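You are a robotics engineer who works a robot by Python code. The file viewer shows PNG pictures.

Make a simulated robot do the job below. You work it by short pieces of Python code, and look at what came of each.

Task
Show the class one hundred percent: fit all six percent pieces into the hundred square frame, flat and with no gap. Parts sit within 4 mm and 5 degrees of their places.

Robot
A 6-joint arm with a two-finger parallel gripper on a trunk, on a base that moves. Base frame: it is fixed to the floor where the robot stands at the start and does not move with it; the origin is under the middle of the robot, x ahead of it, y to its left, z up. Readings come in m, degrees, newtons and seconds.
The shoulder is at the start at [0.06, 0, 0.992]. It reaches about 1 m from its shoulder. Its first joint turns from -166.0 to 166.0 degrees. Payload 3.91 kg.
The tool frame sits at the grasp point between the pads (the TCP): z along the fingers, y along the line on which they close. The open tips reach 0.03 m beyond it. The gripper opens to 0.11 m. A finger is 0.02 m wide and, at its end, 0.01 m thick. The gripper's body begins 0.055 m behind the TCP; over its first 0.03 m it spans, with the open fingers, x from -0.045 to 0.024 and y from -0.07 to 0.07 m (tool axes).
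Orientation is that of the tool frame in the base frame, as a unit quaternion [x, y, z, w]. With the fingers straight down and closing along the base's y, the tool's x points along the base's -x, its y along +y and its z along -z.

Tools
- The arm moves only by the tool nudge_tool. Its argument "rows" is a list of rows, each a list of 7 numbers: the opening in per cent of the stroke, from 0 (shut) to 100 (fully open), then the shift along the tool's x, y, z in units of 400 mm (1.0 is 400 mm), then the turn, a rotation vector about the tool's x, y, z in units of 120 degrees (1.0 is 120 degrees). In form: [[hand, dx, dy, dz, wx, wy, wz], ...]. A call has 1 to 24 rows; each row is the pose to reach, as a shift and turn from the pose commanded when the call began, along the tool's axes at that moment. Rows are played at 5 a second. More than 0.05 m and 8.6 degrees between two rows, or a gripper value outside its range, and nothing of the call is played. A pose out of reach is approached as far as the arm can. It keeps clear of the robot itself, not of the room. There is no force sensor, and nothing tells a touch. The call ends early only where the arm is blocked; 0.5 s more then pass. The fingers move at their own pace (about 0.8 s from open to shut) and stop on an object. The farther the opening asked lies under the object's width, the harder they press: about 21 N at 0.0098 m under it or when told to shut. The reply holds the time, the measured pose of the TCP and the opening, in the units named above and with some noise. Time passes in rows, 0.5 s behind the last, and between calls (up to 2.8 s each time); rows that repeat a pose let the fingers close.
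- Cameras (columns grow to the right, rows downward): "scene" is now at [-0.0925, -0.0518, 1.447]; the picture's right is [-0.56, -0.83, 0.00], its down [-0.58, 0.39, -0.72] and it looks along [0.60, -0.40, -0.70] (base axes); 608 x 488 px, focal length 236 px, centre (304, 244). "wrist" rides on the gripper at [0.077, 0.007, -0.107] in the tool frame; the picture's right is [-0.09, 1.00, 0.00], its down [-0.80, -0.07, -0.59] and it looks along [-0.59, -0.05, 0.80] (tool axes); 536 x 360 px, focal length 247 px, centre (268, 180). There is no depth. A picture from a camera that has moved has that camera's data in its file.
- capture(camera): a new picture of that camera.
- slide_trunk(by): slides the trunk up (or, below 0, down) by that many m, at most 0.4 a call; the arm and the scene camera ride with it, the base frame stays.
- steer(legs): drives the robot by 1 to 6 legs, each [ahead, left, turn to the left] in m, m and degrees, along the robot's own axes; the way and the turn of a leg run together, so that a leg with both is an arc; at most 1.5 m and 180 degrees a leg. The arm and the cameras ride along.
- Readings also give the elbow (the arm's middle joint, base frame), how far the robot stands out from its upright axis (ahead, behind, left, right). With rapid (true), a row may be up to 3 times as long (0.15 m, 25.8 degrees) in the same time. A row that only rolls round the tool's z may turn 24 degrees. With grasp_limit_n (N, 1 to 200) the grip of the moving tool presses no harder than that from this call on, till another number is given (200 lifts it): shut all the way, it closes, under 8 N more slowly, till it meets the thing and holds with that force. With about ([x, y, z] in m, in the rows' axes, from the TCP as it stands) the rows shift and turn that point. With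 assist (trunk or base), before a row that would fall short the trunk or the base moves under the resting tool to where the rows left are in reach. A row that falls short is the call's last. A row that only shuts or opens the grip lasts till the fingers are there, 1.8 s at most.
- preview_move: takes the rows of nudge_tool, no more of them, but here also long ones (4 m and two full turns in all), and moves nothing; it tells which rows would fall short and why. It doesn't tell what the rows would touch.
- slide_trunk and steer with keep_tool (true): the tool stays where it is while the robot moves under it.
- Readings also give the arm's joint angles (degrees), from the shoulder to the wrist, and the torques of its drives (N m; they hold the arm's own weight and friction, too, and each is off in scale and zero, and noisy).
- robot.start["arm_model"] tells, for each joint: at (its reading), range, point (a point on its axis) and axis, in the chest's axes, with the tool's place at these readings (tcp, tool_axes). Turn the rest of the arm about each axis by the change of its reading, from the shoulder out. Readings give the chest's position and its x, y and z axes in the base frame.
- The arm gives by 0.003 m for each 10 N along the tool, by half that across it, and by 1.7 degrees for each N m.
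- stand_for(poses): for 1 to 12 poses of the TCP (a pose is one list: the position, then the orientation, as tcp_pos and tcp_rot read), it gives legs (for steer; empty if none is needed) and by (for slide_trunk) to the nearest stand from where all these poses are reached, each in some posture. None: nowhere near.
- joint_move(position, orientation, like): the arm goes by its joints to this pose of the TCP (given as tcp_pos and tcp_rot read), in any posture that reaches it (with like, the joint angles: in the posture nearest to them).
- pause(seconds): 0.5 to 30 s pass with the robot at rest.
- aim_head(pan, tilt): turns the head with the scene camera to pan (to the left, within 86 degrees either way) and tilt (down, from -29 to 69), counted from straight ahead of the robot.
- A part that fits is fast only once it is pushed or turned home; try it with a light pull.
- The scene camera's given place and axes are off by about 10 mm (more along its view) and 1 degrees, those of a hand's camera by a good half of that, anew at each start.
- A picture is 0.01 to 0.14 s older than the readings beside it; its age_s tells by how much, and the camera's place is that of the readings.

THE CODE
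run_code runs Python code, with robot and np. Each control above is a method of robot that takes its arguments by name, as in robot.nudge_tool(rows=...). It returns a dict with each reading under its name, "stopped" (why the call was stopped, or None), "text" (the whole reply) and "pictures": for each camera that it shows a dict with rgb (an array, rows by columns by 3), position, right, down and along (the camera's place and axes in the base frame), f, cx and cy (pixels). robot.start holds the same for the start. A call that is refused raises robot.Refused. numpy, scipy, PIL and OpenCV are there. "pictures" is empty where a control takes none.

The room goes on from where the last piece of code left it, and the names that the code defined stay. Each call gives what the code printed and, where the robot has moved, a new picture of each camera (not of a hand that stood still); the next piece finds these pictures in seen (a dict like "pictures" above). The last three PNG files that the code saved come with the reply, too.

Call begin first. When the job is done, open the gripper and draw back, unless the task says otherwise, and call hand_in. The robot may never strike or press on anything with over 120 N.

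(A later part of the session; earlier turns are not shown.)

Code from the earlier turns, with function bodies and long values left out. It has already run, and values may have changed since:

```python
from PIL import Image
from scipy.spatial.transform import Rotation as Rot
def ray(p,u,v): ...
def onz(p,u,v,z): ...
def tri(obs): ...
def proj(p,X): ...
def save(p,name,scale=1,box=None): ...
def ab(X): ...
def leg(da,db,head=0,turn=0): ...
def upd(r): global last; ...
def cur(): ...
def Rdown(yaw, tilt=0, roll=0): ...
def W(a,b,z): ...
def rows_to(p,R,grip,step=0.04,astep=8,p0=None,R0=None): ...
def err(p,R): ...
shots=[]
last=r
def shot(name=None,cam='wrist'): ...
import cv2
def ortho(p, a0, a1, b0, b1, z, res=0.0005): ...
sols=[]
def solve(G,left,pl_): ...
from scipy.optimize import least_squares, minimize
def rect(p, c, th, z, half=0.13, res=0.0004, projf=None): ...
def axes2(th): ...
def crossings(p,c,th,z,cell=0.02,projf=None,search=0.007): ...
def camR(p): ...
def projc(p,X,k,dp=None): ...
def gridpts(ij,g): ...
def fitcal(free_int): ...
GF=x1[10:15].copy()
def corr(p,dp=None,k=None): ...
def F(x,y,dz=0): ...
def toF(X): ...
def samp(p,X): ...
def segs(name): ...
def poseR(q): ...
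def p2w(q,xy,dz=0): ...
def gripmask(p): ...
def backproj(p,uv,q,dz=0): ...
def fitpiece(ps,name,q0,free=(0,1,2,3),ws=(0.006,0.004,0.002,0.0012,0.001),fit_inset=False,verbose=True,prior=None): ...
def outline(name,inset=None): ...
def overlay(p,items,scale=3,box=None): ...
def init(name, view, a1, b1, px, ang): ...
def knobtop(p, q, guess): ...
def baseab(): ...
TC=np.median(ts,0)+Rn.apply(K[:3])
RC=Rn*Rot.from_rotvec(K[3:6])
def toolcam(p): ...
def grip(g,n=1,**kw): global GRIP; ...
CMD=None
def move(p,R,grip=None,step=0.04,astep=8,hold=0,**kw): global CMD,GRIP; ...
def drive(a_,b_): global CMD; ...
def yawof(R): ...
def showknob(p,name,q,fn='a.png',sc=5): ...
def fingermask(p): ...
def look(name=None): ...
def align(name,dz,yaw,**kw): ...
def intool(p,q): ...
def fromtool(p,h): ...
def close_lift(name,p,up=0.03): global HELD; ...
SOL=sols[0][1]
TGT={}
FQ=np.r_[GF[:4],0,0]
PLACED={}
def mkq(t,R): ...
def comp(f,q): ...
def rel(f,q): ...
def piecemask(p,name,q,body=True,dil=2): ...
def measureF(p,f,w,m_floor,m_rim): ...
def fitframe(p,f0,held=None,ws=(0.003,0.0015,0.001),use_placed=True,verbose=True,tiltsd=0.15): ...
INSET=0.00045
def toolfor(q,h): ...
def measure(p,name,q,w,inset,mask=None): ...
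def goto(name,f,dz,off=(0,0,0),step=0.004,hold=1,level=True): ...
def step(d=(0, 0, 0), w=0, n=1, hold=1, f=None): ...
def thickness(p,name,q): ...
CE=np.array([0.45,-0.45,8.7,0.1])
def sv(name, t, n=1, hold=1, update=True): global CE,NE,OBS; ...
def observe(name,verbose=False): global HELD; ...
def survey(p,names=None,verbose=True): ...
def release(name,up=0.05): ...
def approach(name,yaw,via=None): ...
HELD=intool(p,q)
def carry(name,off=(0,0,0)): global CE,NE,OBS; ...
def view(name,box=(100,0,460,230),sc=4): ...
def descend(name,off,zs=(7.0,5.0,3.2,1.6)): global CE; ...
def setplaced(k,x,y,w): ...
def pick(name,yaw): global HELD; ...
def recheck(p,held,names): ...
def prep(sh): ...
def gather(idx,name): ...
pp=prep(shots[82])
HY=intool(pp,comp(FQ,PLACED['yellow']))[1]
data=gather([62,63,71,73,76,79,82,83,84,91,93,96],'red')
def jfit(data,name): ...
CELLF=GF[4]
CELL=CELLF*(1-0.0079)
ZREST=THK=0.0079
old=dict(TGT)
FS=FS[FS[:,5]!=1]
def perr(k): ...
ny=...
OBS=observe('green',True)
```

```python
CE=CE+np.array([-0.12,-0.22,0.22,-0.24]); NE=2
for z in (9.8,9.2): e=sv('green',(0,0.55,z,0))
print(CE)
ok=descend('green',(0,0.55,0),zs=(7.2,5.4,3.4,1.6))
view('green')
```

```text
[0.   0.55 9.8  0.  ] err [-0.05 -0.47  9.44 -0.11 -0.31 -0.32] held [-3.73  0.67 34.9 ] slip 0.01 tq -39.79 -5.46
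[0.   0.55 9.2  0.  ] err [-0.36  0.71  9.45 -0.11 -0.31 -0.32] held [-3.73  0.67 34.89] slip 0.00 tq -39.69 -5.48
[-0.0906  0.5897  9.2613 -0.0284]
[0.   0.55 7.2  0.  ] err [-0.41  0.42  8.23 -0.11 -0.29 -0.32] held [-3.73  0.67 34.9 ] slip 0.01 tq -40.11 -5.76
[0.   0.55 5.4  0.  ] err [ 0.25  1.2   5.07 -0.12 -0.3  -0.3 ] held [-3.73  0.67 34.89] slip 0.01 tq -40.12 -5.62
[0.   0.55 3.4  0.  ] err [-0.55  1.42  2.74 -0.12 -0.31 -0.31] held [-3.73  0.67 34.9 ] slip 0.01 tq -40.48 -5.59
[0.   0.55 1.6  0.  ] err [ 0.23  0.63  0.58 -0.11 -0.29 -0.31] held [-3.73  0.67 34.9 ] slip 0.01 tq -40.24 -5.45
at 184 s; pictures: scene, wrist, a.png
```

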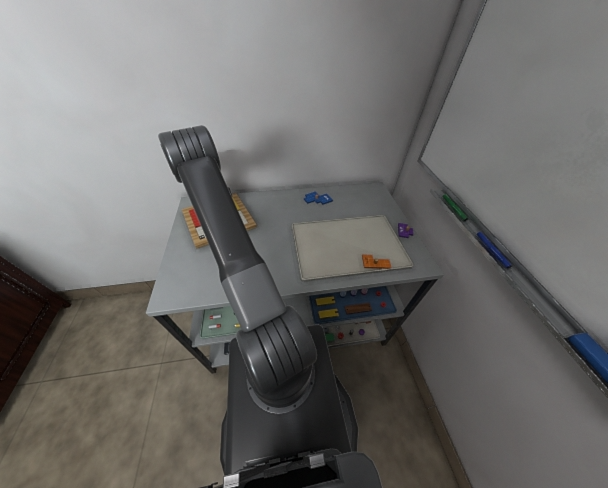

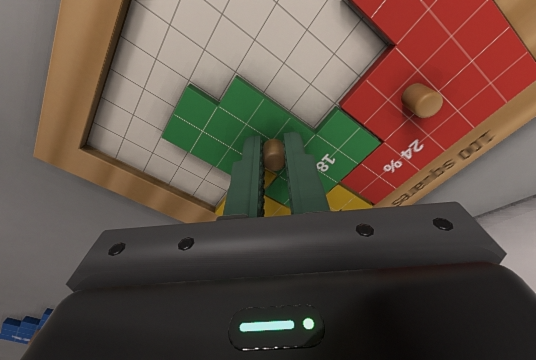

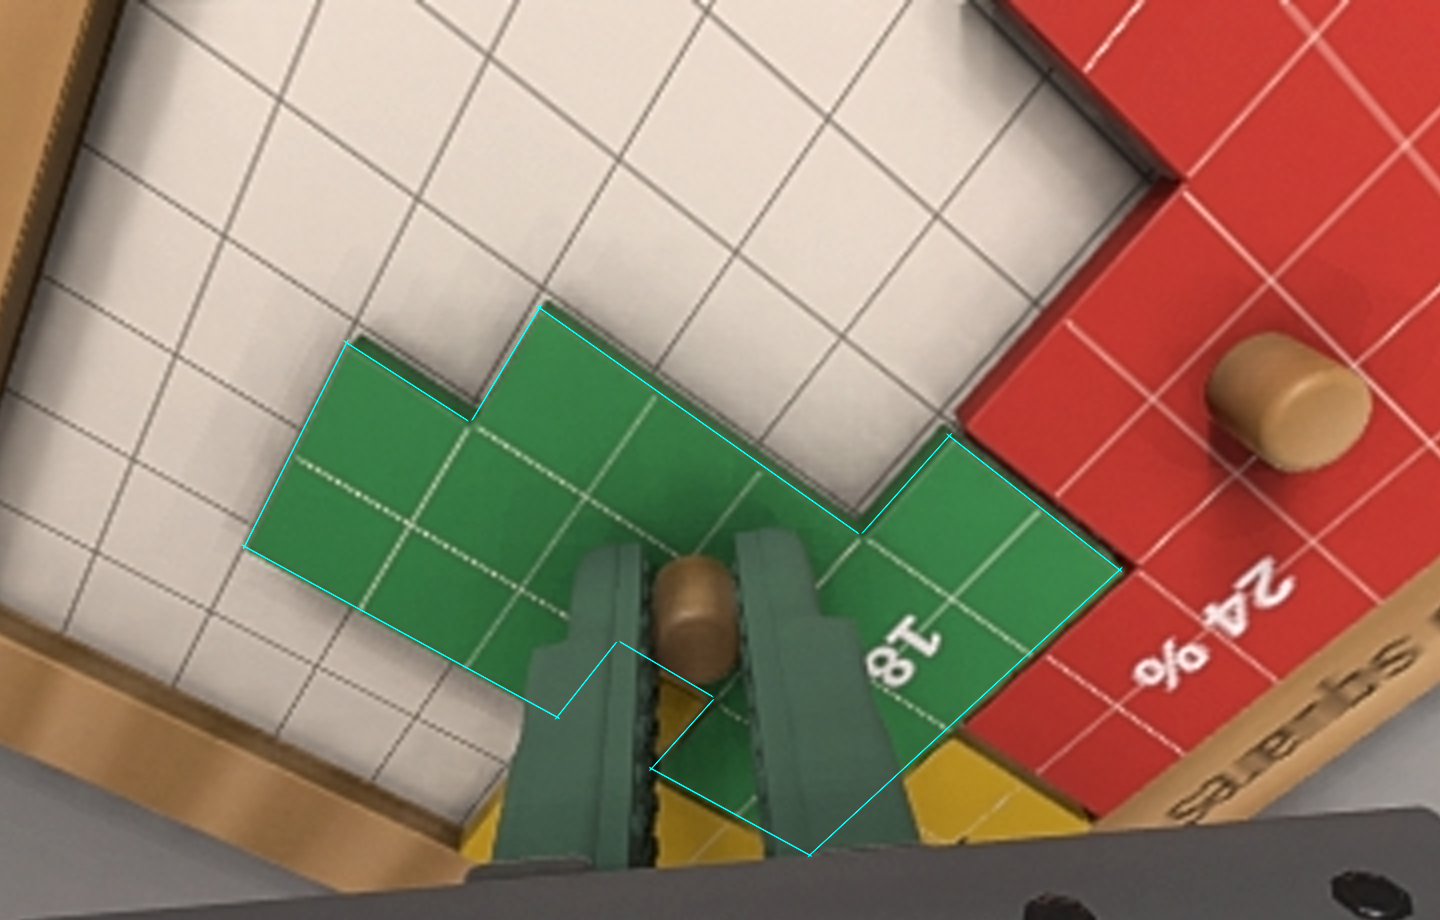

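```python
e=sv('green',(0.15,1.0,0.7,0))
e=sv('green',(0.15,1.0,-0.2,0),update=False)
p=release('green')
move(W(0.12,-0.8,0.89),Rdown(30))
drive(-0.52,-0.99)
p=approach('blue',35)
```

```text
[0.15 1.   0.7  0.  ] err [-0.1   1.29  0.31 -0.1  -0.27 -0.28] held [-3.73  0.67 34.91] slip 0.03 tq -39.99 -5.36
[ 0.15  1.   -0.2   0.  ] err [ 0.04  1.28  0.23 -0.11 -0.22 -0.26] held [-3.74  0.67 34.91] slip 0.02 tq -38.09 -4.87
frame [ 0.19  0.89 -0.57  0.03  0.06 -0.09] {0: (66, 0.0, 0.01), 2: (25, -0.02, 0.03), 3: (67, 0.02, 0.05)}
green 19 free [-0.    1.01  0.11  0.21 -0.06 -0.1 ] flat [0.05 1.04 0.25]
frame [-0.12  1.3  -1.25 -0.02 -0.03 -0.03] {0: (62, -0.01, 0.02), 2: (34, -0.03, 0.04), 3: (98, 0.0, 0.04)}
red 46 free [-1.06  1.1   0.09 -0.01  0.03 -0.15] flat [-1.06  1.13  0.  ]
yellow 20 free [ 1.32  0.91  0.04 -0.25 -0.23  0.06] flat [ 1.34  0.92 -0.14]
green 35 free [ 0.02  1.01  0.14  0.24 -0.02  0.01] flat [0.07 1.04 0.24]
base [-0.5209 -0.9821  0.    ] [0.1366, -1.1033, 36.4]
blue ab [ 0.2797 -1.0134  0.7569] ang [-34.07   0.     0.  ] n 72 inl 71 mad 0.049 inset 
blue ab [ 0.2802 -1.0133  0.7571] ang [-34.   0.   0.] n 60 inl 60 mad 0.030 inset 
knob base in tool (mm) [-1.7495 -0.6785 72.0773] tilt [ 0.01 -0.07 -0.19] [-1.9, 71.6, 0.0, 32.9, 0.1, 75.3, 3.6]
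at 195 s; pictures: scene, wrist, a.png
```

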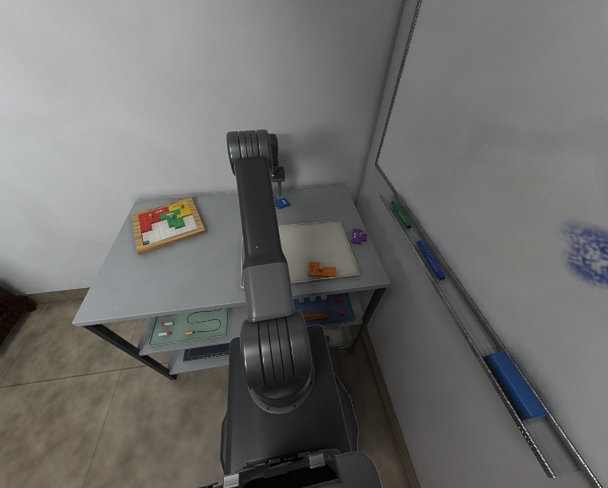

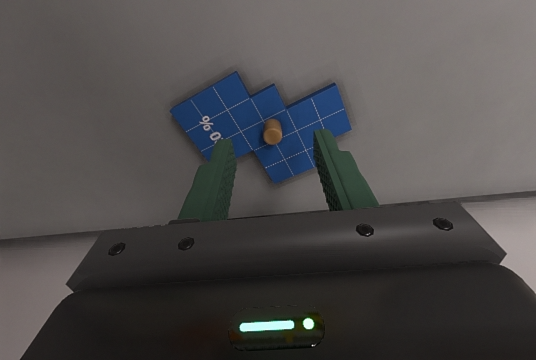

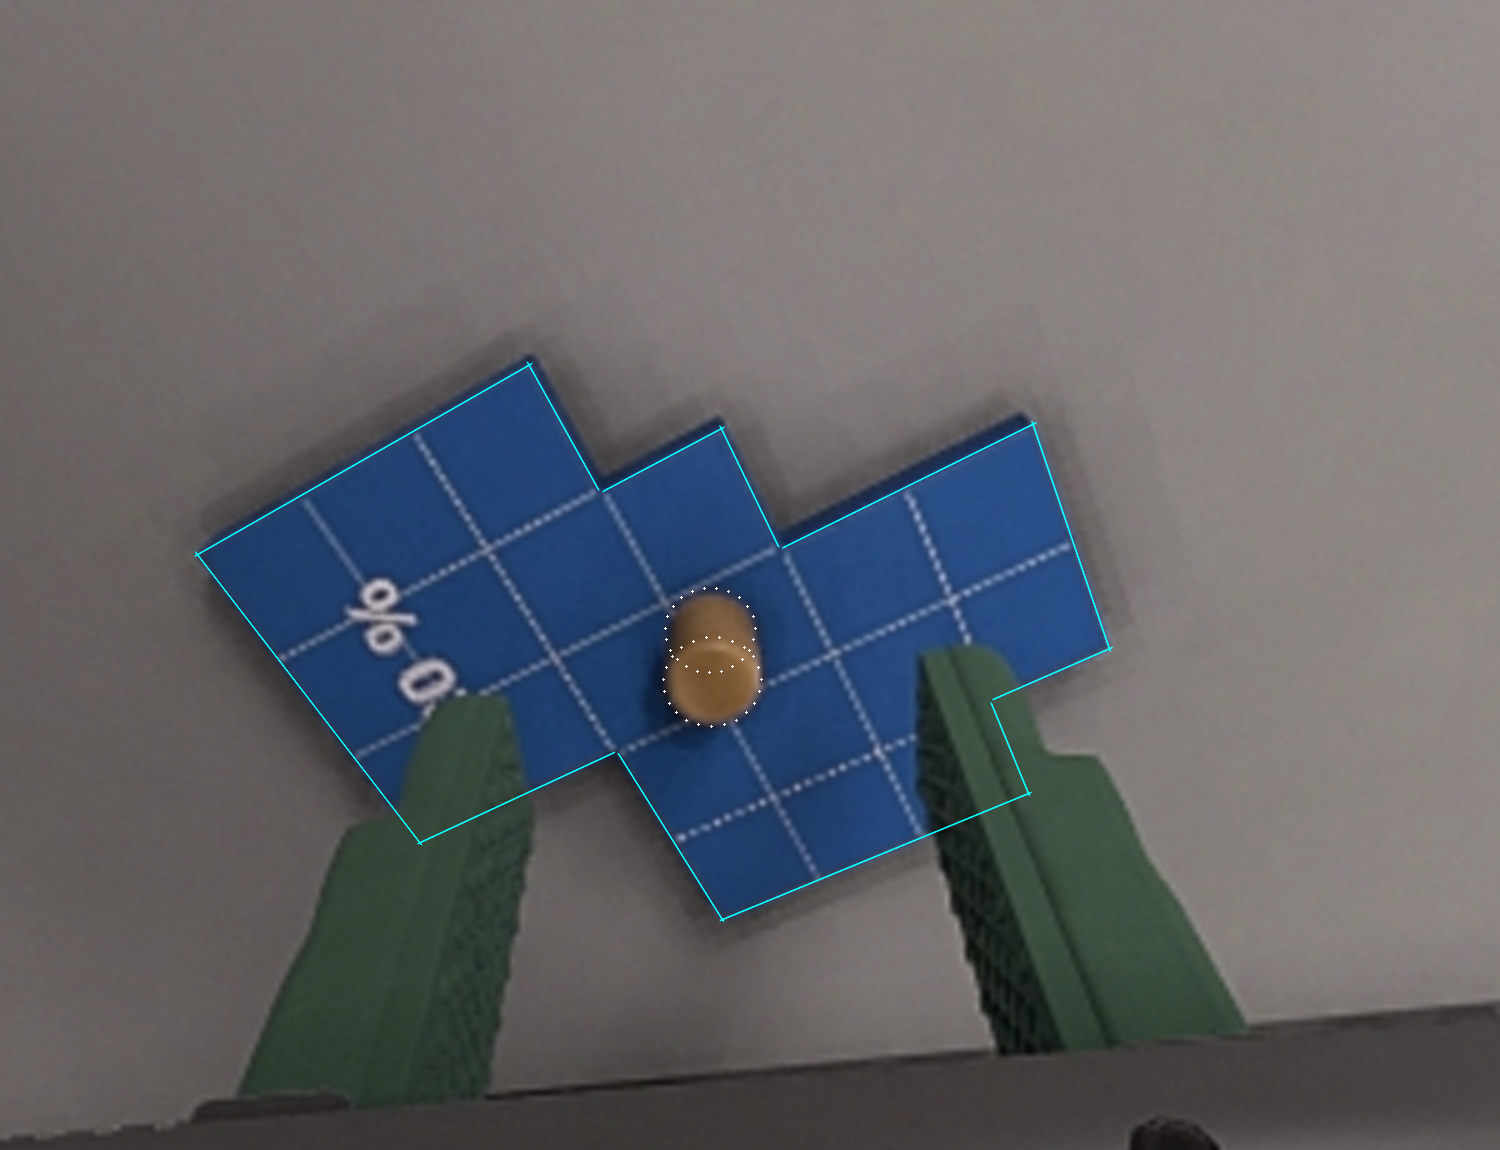

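```python
p=pick('blue',35)
move(W(0.17,-0.98,0.87),Rdown(60),step=0.025)
drive(-0.527,-0.72)
carry('blue',(0.1,0.7,0))
for z in (11.5,10.5,9.5): e=sv('blue',(0.1,0.7,z,0))
o=recheck(OBS[0],('blue',OBS[1]),['red','green','yellow'])
view('blue')
```

```text
blue ab [ 0.2815 -1.0139  0.7557] ang [-33.99   0.     0.  ] n 49 inl 49 mad 0.039 inset 
knob base in tool (mm) [ 1.5657  0.6919 42.7899] tilt [ 0.03 -0.01 -0.18] [-1.8, 74.4, 0.0, 32.1, 0.0, 73.4, 3.5]
blue ab [ 0.2804 -1.0128  0.7562] ang [-34.05   0.     0.  ] n 47 inl 47 mad 0.051 inset 
knob base in tool (mm) [-0.9737 -1.1196 36.7457] tilt [-0.06  0.02  0.25] [-1.9, 74.5, 0.0, 33.0, 0.0, 72.5, 3.1]
width 0.0126
blue ab [ 0.2796 -1.0121  0.7573] ang [-34.22  -0.07  -0.04] n 45 inl 45 mad 0.038 inset 
[-5.8276 -5.9117 35.5922]
width 0.0126
blue ab [ 0.2804 -1.0125  0.7863] ang [-34.04  -0.02   0.08] n 45 inl 45 mad 0.038 inset 
[-5.8263 -5.9193 35.6181]
blue ab [ 0.2805 -1.0125  0.7863] ang [-34.14  -0.14   0.05] n 25 inl 25 mad 0.013 inset 
[-5.8766 -5.9084 35.6271]
base [-0.5225 -0.7321  0.    ] [-0.0081, -0.8994, 35.9]
place yaw 126.0851864053627
[-23.1, 54.9, 0.0, 62.3, -0.1, 62.7, -66.6]
frame [ 0.56 -0.69 -0.48 -0.07 -0.03 -0.19] {0: (30, -0.01, 0.01), 2: (28, 0.01, 0.03), 3: (83, -0.01, 0.06)}
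blue ab [ 0.1352 -0.527   0.8285] ang [56.18  0.01 -0.28] n 25 inl 25 mad 0.017 inset 
frame [ 0.55 -0.69 -0.48 -0.07 -0.05 -0.21] {0: (30, -0.01, 0.01), 2: (28, 0.0, 0.03), 3: (83, -0.0, 0.05)}
err [ 1.03 -1.42 60.01 -0.45  0.09 -0.02] held [-5.87 -5.9  35.63] slip 0.02 tq -34.73 -5.63
blue ab [ 0.1372 -0.5238  0.7814] ang [56.71  0.31  0.14] n 25 inl 25 mad 0.016 inset 
frame [-0.35 -0.31 -1.02 -0.06  0.06 -0.07] {0: (23, 0.0, 0.02), 2: (25, 0.0, 0.04), 3: (81, 0.0, 0.04)}
err [-0.53  1.7  13.3   0.07  0.1   0.31] held [-5.87 -5.9  35.65] slip 0.03 tq -35.82 -5.3
[ 0.1  0.7 11.5  0. ] err [ 0.12  0.97 11.98  0.08  0.13  0.28] held [-5.87 -5.9  35.63] slip 0.02 tq -36.58 -4.9
[ 0.1  0.7 10.5  0. ] err [0.21 0.67 9.92 0.09 0.12 0.28] held [-5.87 -5.9  35.65] slip 0.02 tq -36.09 -4.77
[0.1 0.7 9.5 0. ] err [-0.11  1.62  8.78  0.08  0.11  0.29] held [-5.87 -5.9  35.64] slip 0.01 tq -36.3 -4.68
frame [ 0.03 -0.37 -0.84 -0.05 -0.04 -0.03] {0: (20, -0.01, 0.02), 2: (24, -0.01, 0.05)}
held err [-0.16  1.57  8.7   0.13  0.13  0.31]
red 30 [-1.14  0.89  0.1   0.08]
red 30 [-1.18  0.98  0.    0.08]
green 33 [-0.02  1.06 -0.02  0.3 ]
green 33 [-0.01  1.04  0.    0.3 ]
yellow 14 [ 1.11  0.75  0.24 -0.13]
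yellow 14 [ 1.16  0.95  0.   -0.13]
at 211 s; pictures: scene, wrist, a.png
```

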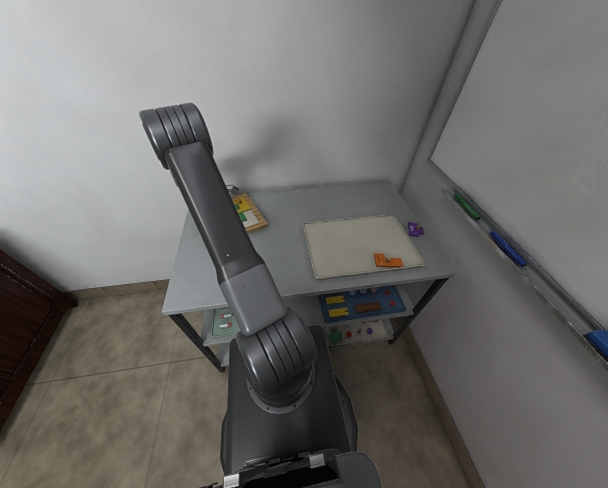

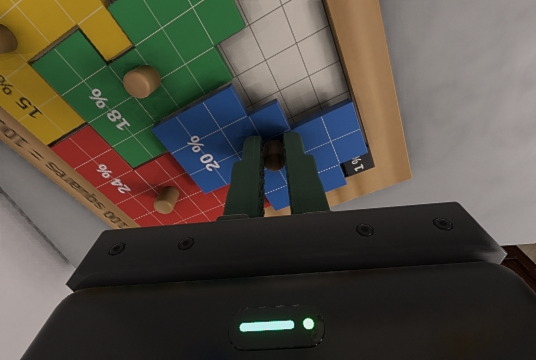

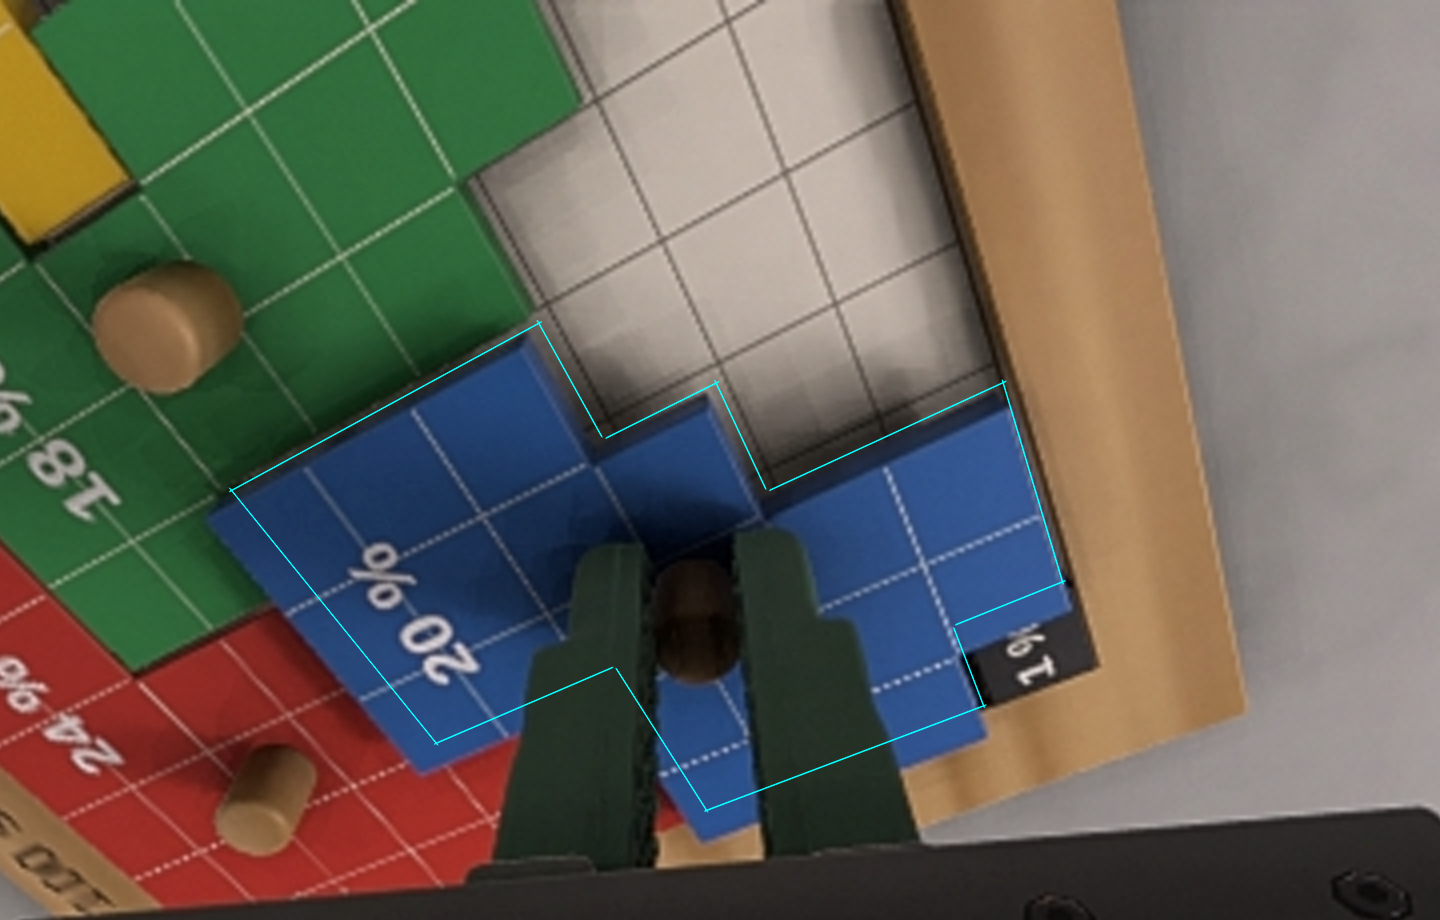

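```python
ok=descend('blue',(0.0,0.6,0),zs=(7.2,5.4,3.4,1.6))
if ok:
    e=sv('blue',(-0.3,0.8,0.7,0))
    e=sv('blue',(-0.3,0.8,-0.2,0),update=False)
view('blue')
```

```text
[0.  0.6 7.2 0. ] err [-0.63  0.44  6.66  0.08  0.16  0.28] held [-5.87 -5.9  35.64] slip 0.00 tq -36.89 -4.76
[0.  0.6 5.4 0. ] err [-0.66  0.05  5.61  0.08  0.17  0.27] held [-5.87 -5.9  35.63] slip 0.02 tq -35.98 -4.82
[0.  0.6 3.4 0. ] err [-0.88  0.44  3.15  0.02  0.17  0.21] held [-5.86 -5.9  35.63] slip 0.01 tq -35.87 -5.12
[0.  0.6 1.6 0. ] err [-0.39  0.97  1.04  0.09  0.1   0.29] held [-5.87 -5.9  35.64] slip 0.03 tq -36.43 -4.89
[-0.3  0.8  0.7  0. ] err [-0.87  0.69  0.37  0.16  0.08  0.05] held [-5.86 -5.91 35.66] slip 0.21 tq -35.47 -5.02
[-0.3  0.8 -0.2  0. ] err [-0.87  0.65  0.33  0.18  0.09  0.02] held [-5.85 -5.91 35.66] slip 0.02 tq -33.37 -4.39
at 214 s; pictures: scene, wrist, a.png
```

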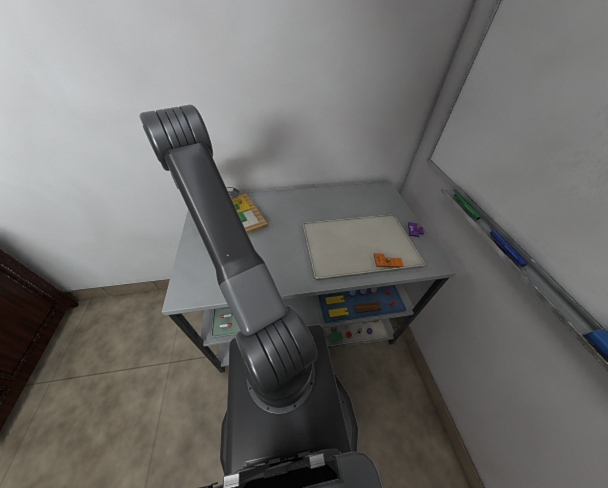

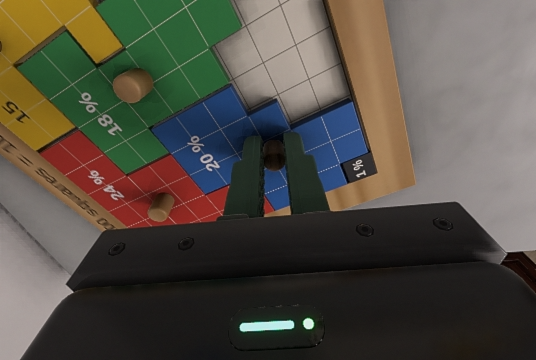

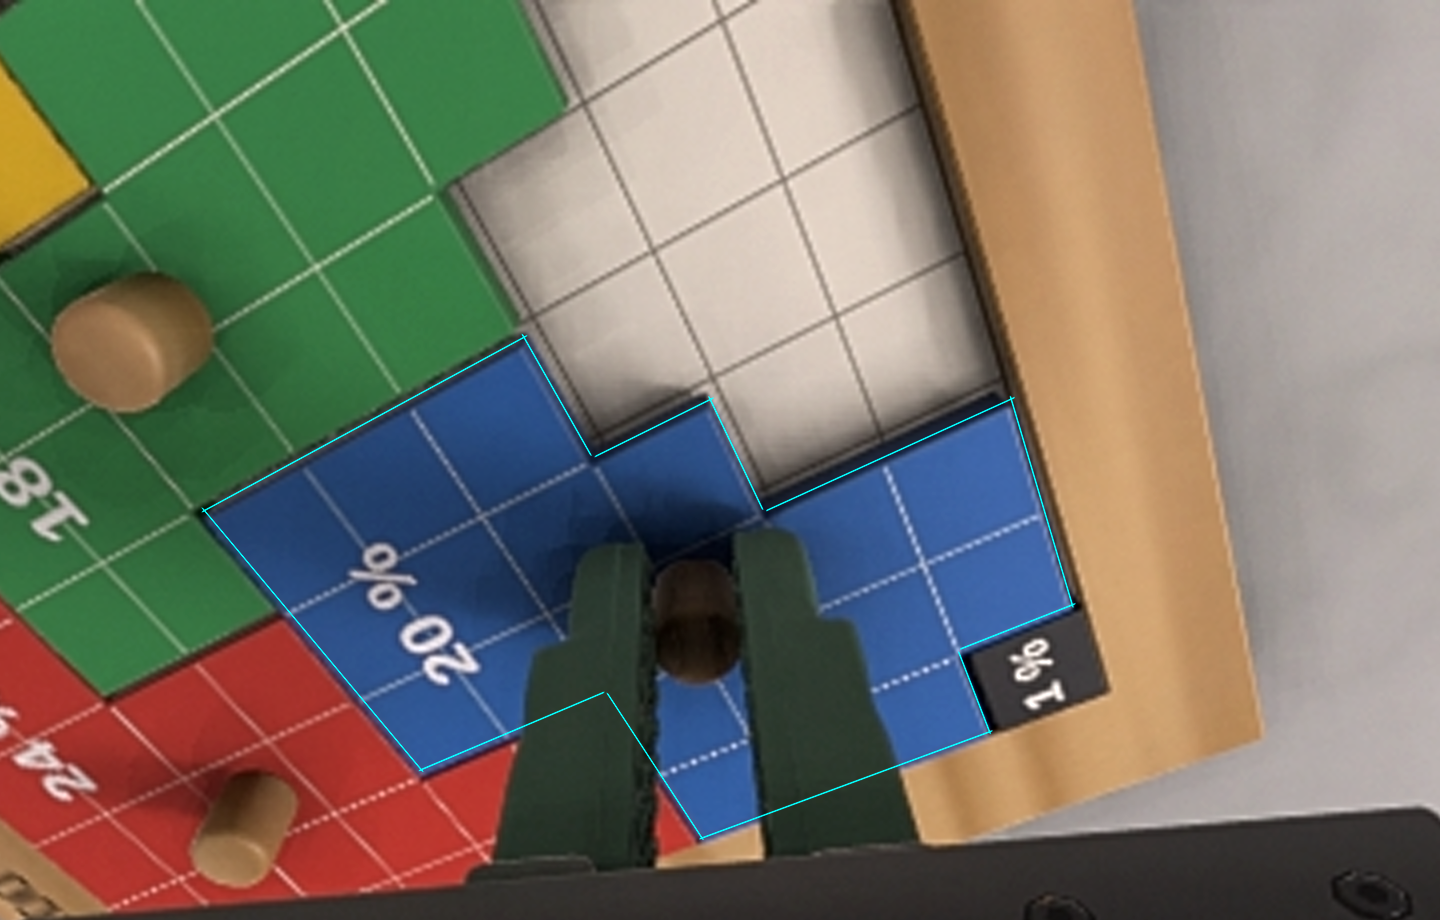

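```python
p=release('blue')
move(CMD[0]+[0,0,0.035],Rdown(126))
move(W(0.0,-0.85,0.89),Rdown(0))
p=approach('orange',-145)
```

```text
frame [-0.14  0.46 -0.71  0.05  0.08 -0.15] {0: (19, -0.0, 0.01), 2: (21, -0.03, 0.04), 3: (94, -0.01, 0.03)}
blue 23 free [-0.84  0.55  0.39  0.23 -0.01 -0.05] flat [-1.02  0.66  0.23]
frame [-0.03 -0.76 -0.13  0.01  0.01 -0.14] {0: (19, -0.01, 0.01), 2: (36, -0.01, 0.03), 3: (129, -0.01, 0.04)}
red 34 free [-1.01  1.02  0.11 -0.05  0.1  -0.07] flat [-1.04  1.1   0.  ]
yellow 18 free [ 1.28  0.82  0.17 -0.14  0.1  -0.1 ] flat [ 1.31  0.93 -0.16]
green 37 free [ 0.06  1.04  0.02  0.23  0.06 -0.12] flat [0.07 1.05 0.24]
blue 40 free [-0.89  0.61  0.28  0.22 -0.04 -0.08] flat [-1.    0.66  0.22]
orange ab [-0.1337 -1.1506  0.7619] ang [-64.82   0.     0.  ] n 45 inl 38 mad 0.110 inset 
orange ab [-0.1341 -1.1513  0.7608] ang [-64.85   0.     0.  ] n 34 inl 31 mad 0.091 inset 
knob base in tool (mm) [ 0.1283 -1.8965 68.0994] tilt [-0.05 -0.14 -0.31] [46.1, 49.3, 0.0, 82.2, -0.1, 48.3, 135.3]
at 229 s; pictures: scene, wrist, a.png
```

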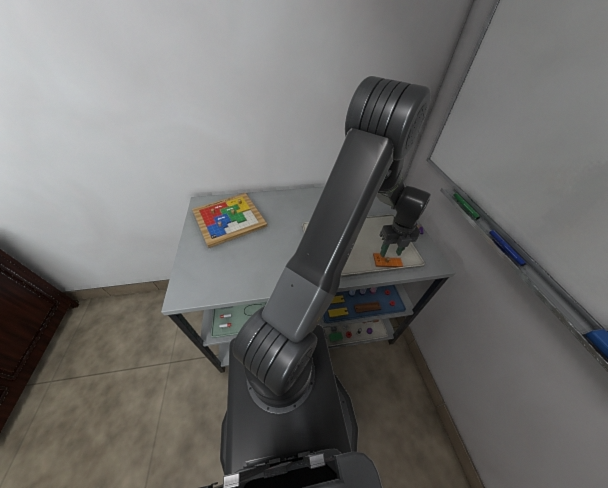

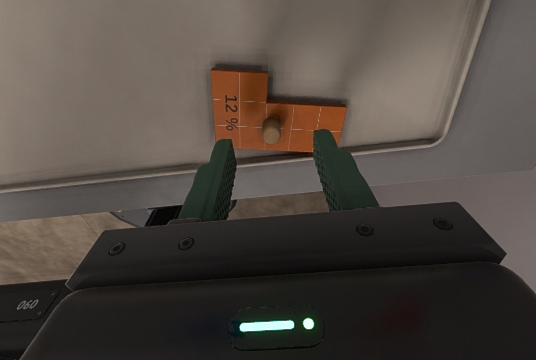

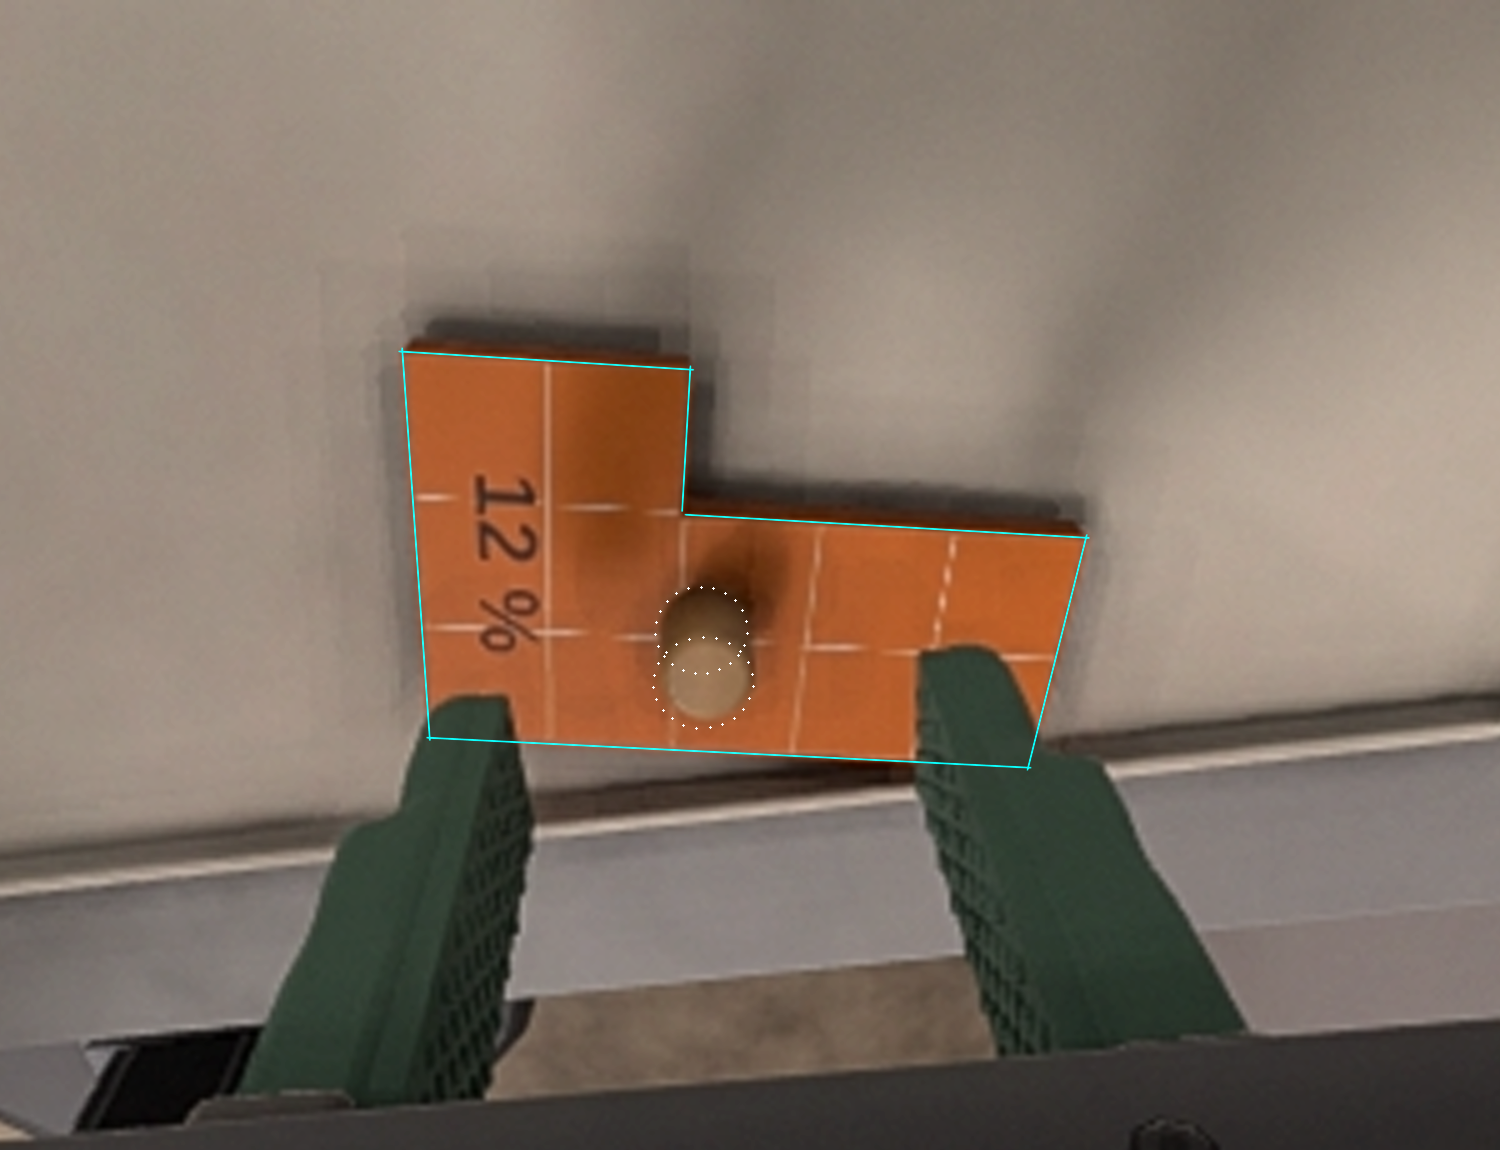

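```python
GRIP=38
p=align('orange',0.03,-128,hold=2)
p=pick('orange',-128)
carry('orange',(0.2,0.1,0))
for z in (11.5,10.5,9.5): e=sv('orange',(0.2,0.1,z,0))
o=recheck(OBS[0],('orange',OBS[1]),['green','yellow','blue'])
view('orange')
```

```text
orange ab [-0.134  -1.1509  0.7601] ang [-64.96   0.     0.  ] n 31 inl 29 mad 0.050 inset 
knob base in tool (mm) [-0.659  -1.462  61.9664] tilt [-0.04  0.2   0.23] [45.9, 50.0, 0.0, 82.1, -0.1, 48.0, 117.9]
orange ab [-0.1349 -1.1504  0.7596] ang [-64.88   0.     0.  ] n 26 inl 23 mad 0.045 inset 
knob base in tool (mm) [ 0.3872  0.034  44.2418] tilt [0.   0.26 0.18] [45.9, 51.7, 0.0, 82.7, -0.1, 45.7, 118.0]
orange ab [-0.1333 -1.1521  0.7605] ang [-64.94   0.     0.  ] n 24 inl 23 mad 0.064 inset 
knob base in tool (mm) [-0.3211  0.9331 37.099 ] tilt [-0.23 -0.4  -0.39] [45.8, 52.2, 0.0, 83.3, -0.3, 44.0, 118.8]
width 0.0128
orange ab [-0.134  -1.1494  0.7602] ang [-64.86  -0.03  -0.79] n 31 inl 27 mad 0.054 inset 
[ 2.4703  1.9247 37.5733]
width 0.0128
orange ab [-0.1345 -1.1473  0.7912] ang [-65.05   0.43  -0.95] n 31 inl 29 mad 0.089 inset 
[ 2.6219  1.8134 37.1828]
orange ab [-0.1346 -1.1474  0.7907] ang [-64.96   0.45  -1.28] n 13 inl 11 mad 0.013 inset 
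[ 2.4133  1.8388 37.684 ]
place yaw -6.6780231017240395
[-12.0, 55.8, 0.0, 60.0, 0.1, 63.8, 54.9]
frame [ 0.08  0.41 -0.89  0.    0.05  0.02] {0: (15, -0.01, 0.01), 2: (31, 0.01, 0.05), 3: (88, -0.01, 0.05)}
orange ab [ 0.1663 -0.6449  0.8287] ang [56.35  0.98  0.99] n 13 inl 11 mad 0.015 inset 
frame [ 0.08  0.41 -0.88  0.    0.05  0.02] {0: (15, -0.01, 0.01), 2: (31, 0.0, 0.06), 3: (88, -0.01, 0.06)}
err [ 0.07  0.86 60.53 -0.36  0.25  1.32] held [ 2.41  1.85 37.72] slip 0.07 tq -35.17 -5.46
orange ab [ 0.1666 -0.6467  0.7824] ang [56.87  0.94  0.96] n 13 inl 11 mad 0.018 inset 
frame [ 0.29  0.51 -0.46  0.04  0.06 -0.01] {0: (13, 0.0, 0.01), 2: (18, -0.0, 0.02), 3: (81, -0.0, 0.03)}
err [ 1.68  0.22 13.81  0.13  0.19  1.3 ] held [ 2.41  1.85 37.72] slip 0.04 tq -35.69 -5.28
[ 0.2  0.1 11.5  0. ] err [ 0.04  1.04 11.66  0.12  0.12  1.31] held [ 2.41  1.85 37.7 ] slip 0.03 tq -36.54 -5.13
[ 0.2  0.1 10.5  0. ] err [-0.12  0.69 10.84  0.12  0.13  1.31] held [ 2.41  1.85 37.7 ] slip 0.01 tq -37.17 -4.77
[0.2 0.1 9.5 0. ] err [0.2  0.19 9.87 0.14 0.18 1.35] held [ 2.41  1.85 37.72] slip 0.04 tq -35.51 -4.86
frame [ 0.06 -0.73 -0.78 -0.05  0.16  0.03] {0: (10, 0.0, 0.0), 2: (17, 0.0, 0.01)}
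held err [0.17 0.2  9.91 0.14 0.18 1.27]
green 38 [0.06 1.04 0.02 0.26]
green 38 [ 0.06  1.05 -0.    0.26]
yellow 26 [ 1.26  0.9   0.13 -0.12]
yellow 26 [ 1.3   1.   -0.   -0.12]
blue few 5
at 245 s; pictures: scene, wrist, a.png
```

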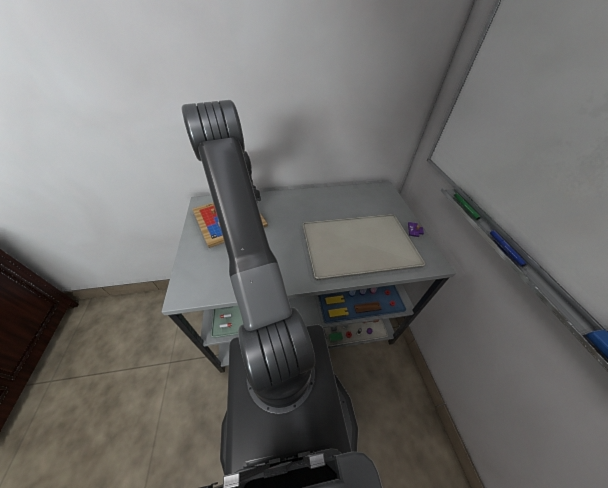

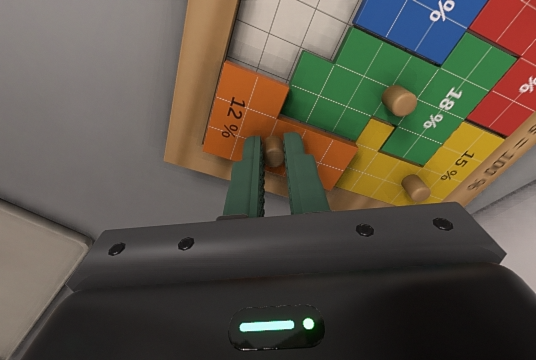

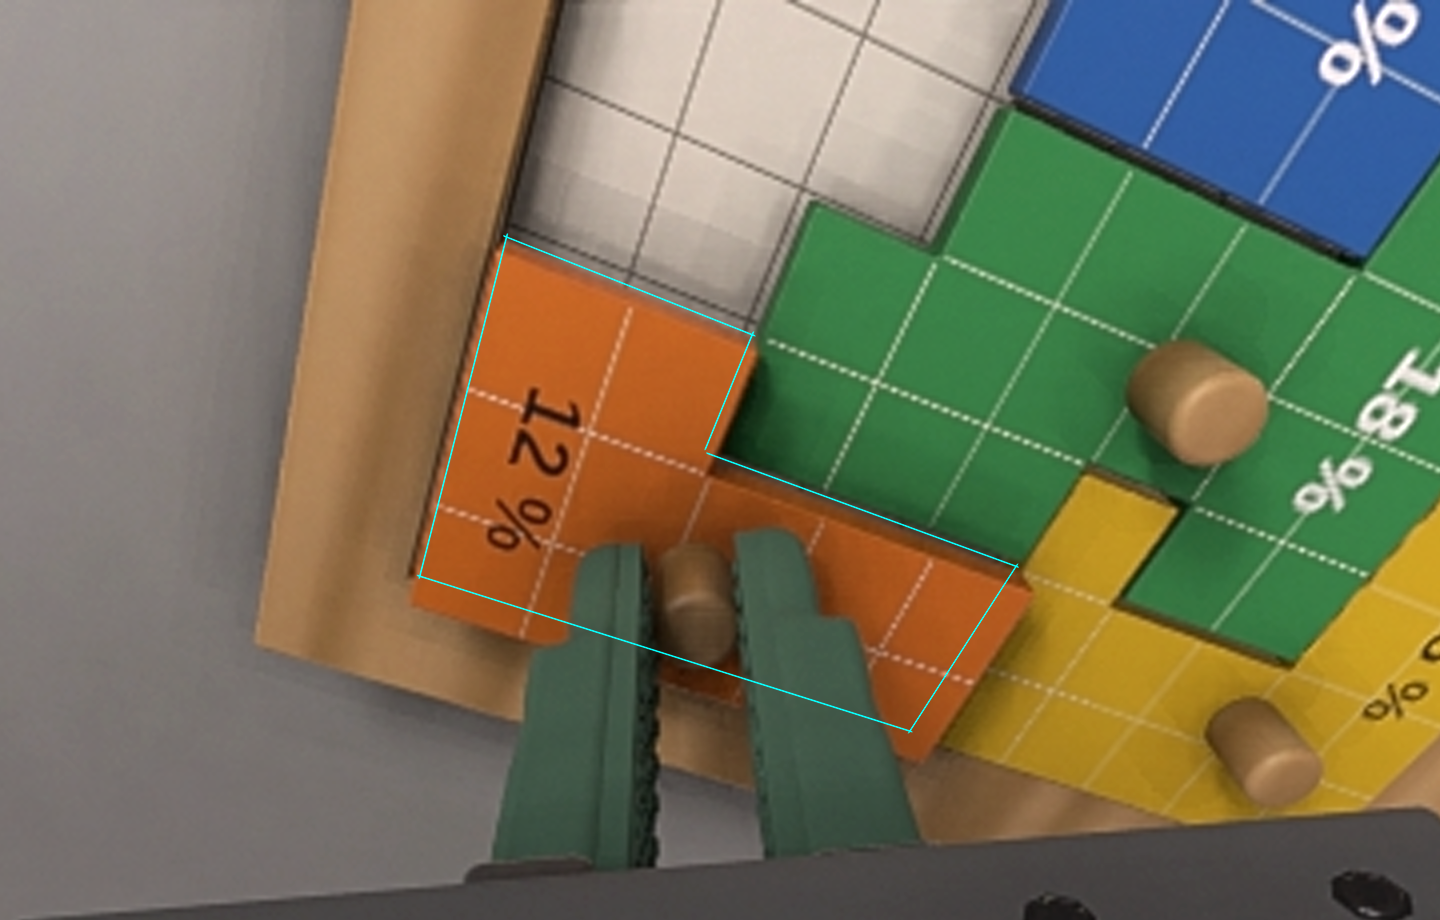

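```python
ok=descend('orange',(0.35,0.2,0),zs=(7.2,5.4,3.4,1.8))
if ok:
    e=sv('orange',(0.8,0.2,1.0,0))
    e=sv('orange',(0.8,0.2,0.0,0),update=False)
view('orange')
```

```text
[0.35 0.2  7.2  0.  ] err [ 0.61 -0.42  7.65  0.14  0.16  1.31] held [ 2.41  1.85 37.71] slip 0.06 tq -36.47 -5.03
[0.35 0.2  5.4  0.  ] err [-0.21  0.57  5.1   0.16  0.18  1.31] held [ 2.41  1.85 37.71] slip 0.01 tq -36.2 -5.16
[0.35 0.2  3.4  0.  ] err [-0.57  0.39  3.8   0.13  0.18  1.33] held [ 2.41  1.85 37.71] slip 0.04 tq -36.17 -5.18
[0.35 0.2  1.8  0.  ] err [0.34 0.88 1.59 0.15 0.17 1.3 ] held [ 2.4   1.85 37.74] slip 0.06 tq -37.07 -4.75
[0.8 0.2 1.  0. ] err [0.64 0.42 0.83 0.16 0.23 1.35] held [ 2.41  1.86 37.71] slip 0.05 tq -36.34 -4.85
[0.8 0.2 0.  0. ] err [ 0.98  0.6  -0.09 -0.34  0.16  1.29] held [ 2.41  1.86 37.71] slip 0.03 tq -36.17 -5.06
at 248 s; pictures: scene, wrist, a.png
```

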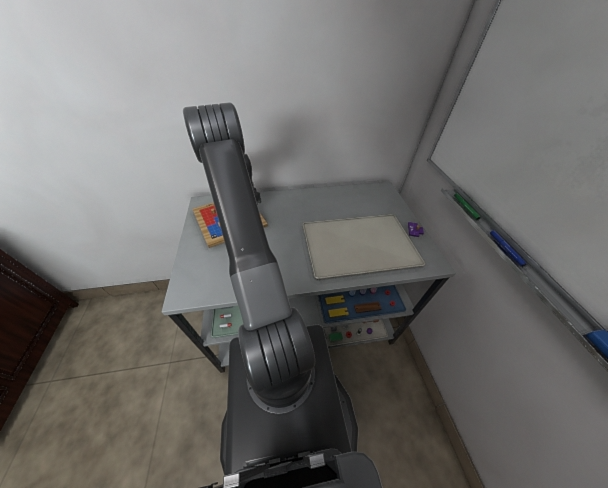

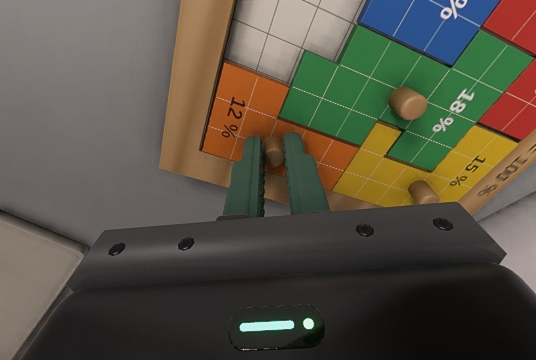

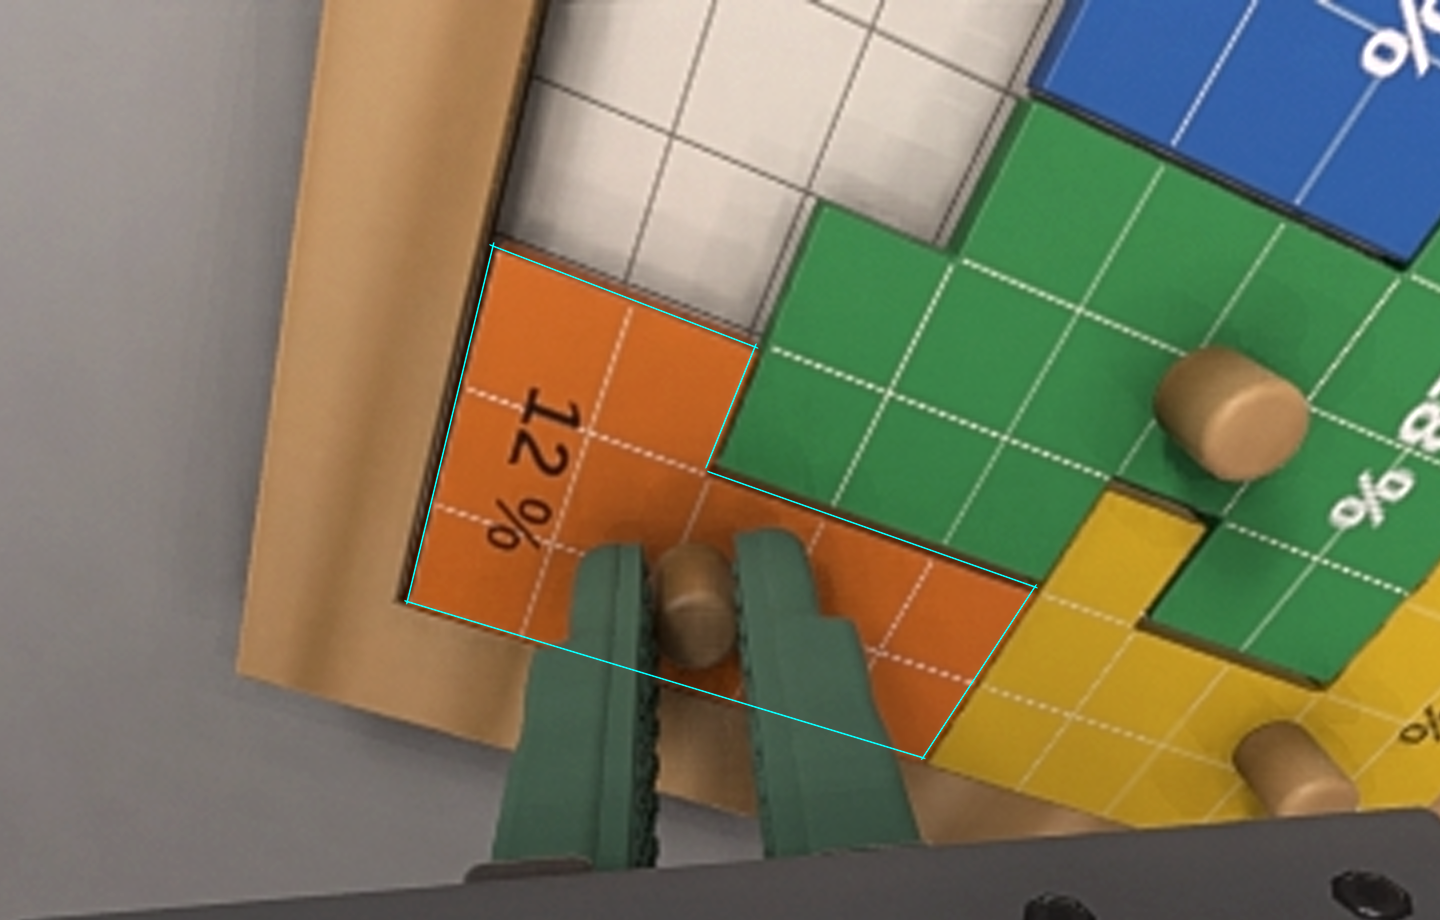

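```python
e=sv('orange',(0.7,0.2,-0.7,0),update=False)
p=release('orange')
move(CMD[0]+[0,0,0.04],Rdown(-7))
move(W(0.03,-0.85,0.93),Rdown(-30),grip=100)
drive(-0.527,-1.0)
LV=[]
for a_,b_,z_,tl in [(0.03,-1.15,1.02,-25),(-0.08,-1.15,1.02,-25),(0.10,-1.15,1.02,-25),(0.03,-1.15,0.93,-40)]:
    move(W(a_,b_,z_),Rdown(-55,tl),hold=1); LV.append(look('ledge')); print(last['joint angles'])
Image.fromarray(np.vstack([np.hstack([cv2.resize(v['rgb'][:240],None,fx=1.5,fy=1.5,interpolation=cv2.INTER_CUBIC) for v in LV[i:i+2]]) for i in (0,2)])).save('a.png')
```

```text
[ 0.7  0.2 -0.7  0. ] err [ 1.13  0.23 -0.01 -0.31  0.15  1.33] held [ 2.41  1.86 37.71] slip 0.01 tq -36.87 -4.82
frame [-0.02 -1.05 -0.7  -0.1   0.01  0.03] {0: (10, 0.04, 0.06), 2: (19, -0.02, 0.03), 3: (82, -0.09, 0.1)}
orange few 9
frame [ 1.19  0.66 -0.83 -0.09 -0.06 -0.05] {0: (10, 0.06, 0.06), 2: (29, -0.02, 0.04), 3: (105, -0.07, 0.11)}
red 19 free [-1.    1.19 -0.18  0.02  0.4   0.09] flat [-0.98  1.05  0.07]
yellow 22 free [ 1.39  1.01 -0.1  -0.07  0.04 -0.09] flat [ 1.36  0.94 -0.07]
green 40 free [-0.27  1.05  0.15 -0.03 -0.04 -0.16] flat [-0.25  1.11 -0.01]
blue few 5
orange 22 free [ 1.28 -0.01 -0.46 -0.    0.85  0.94] flat [ 1.14 -0.06 -0.17]
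base [-0.5261 -0.9946  0.    ] [0.1395, -1.1165, 36.4]
[2.6, 31.7, 0.0, 84.7, -27.7, 65.4, 101.1]
[2.6, 19.4, 0.0, 103.0, -29.0, 60.5, 103.8]
[2.7, 40.6, 0.0, 70.3, -27.0, 70.6, 97.7]
[-1.1, 41.4, 0.0, 94.7, -49.3, 57.7, 125.1]
at 263 s; pictures: scene, wrist, a.png
```

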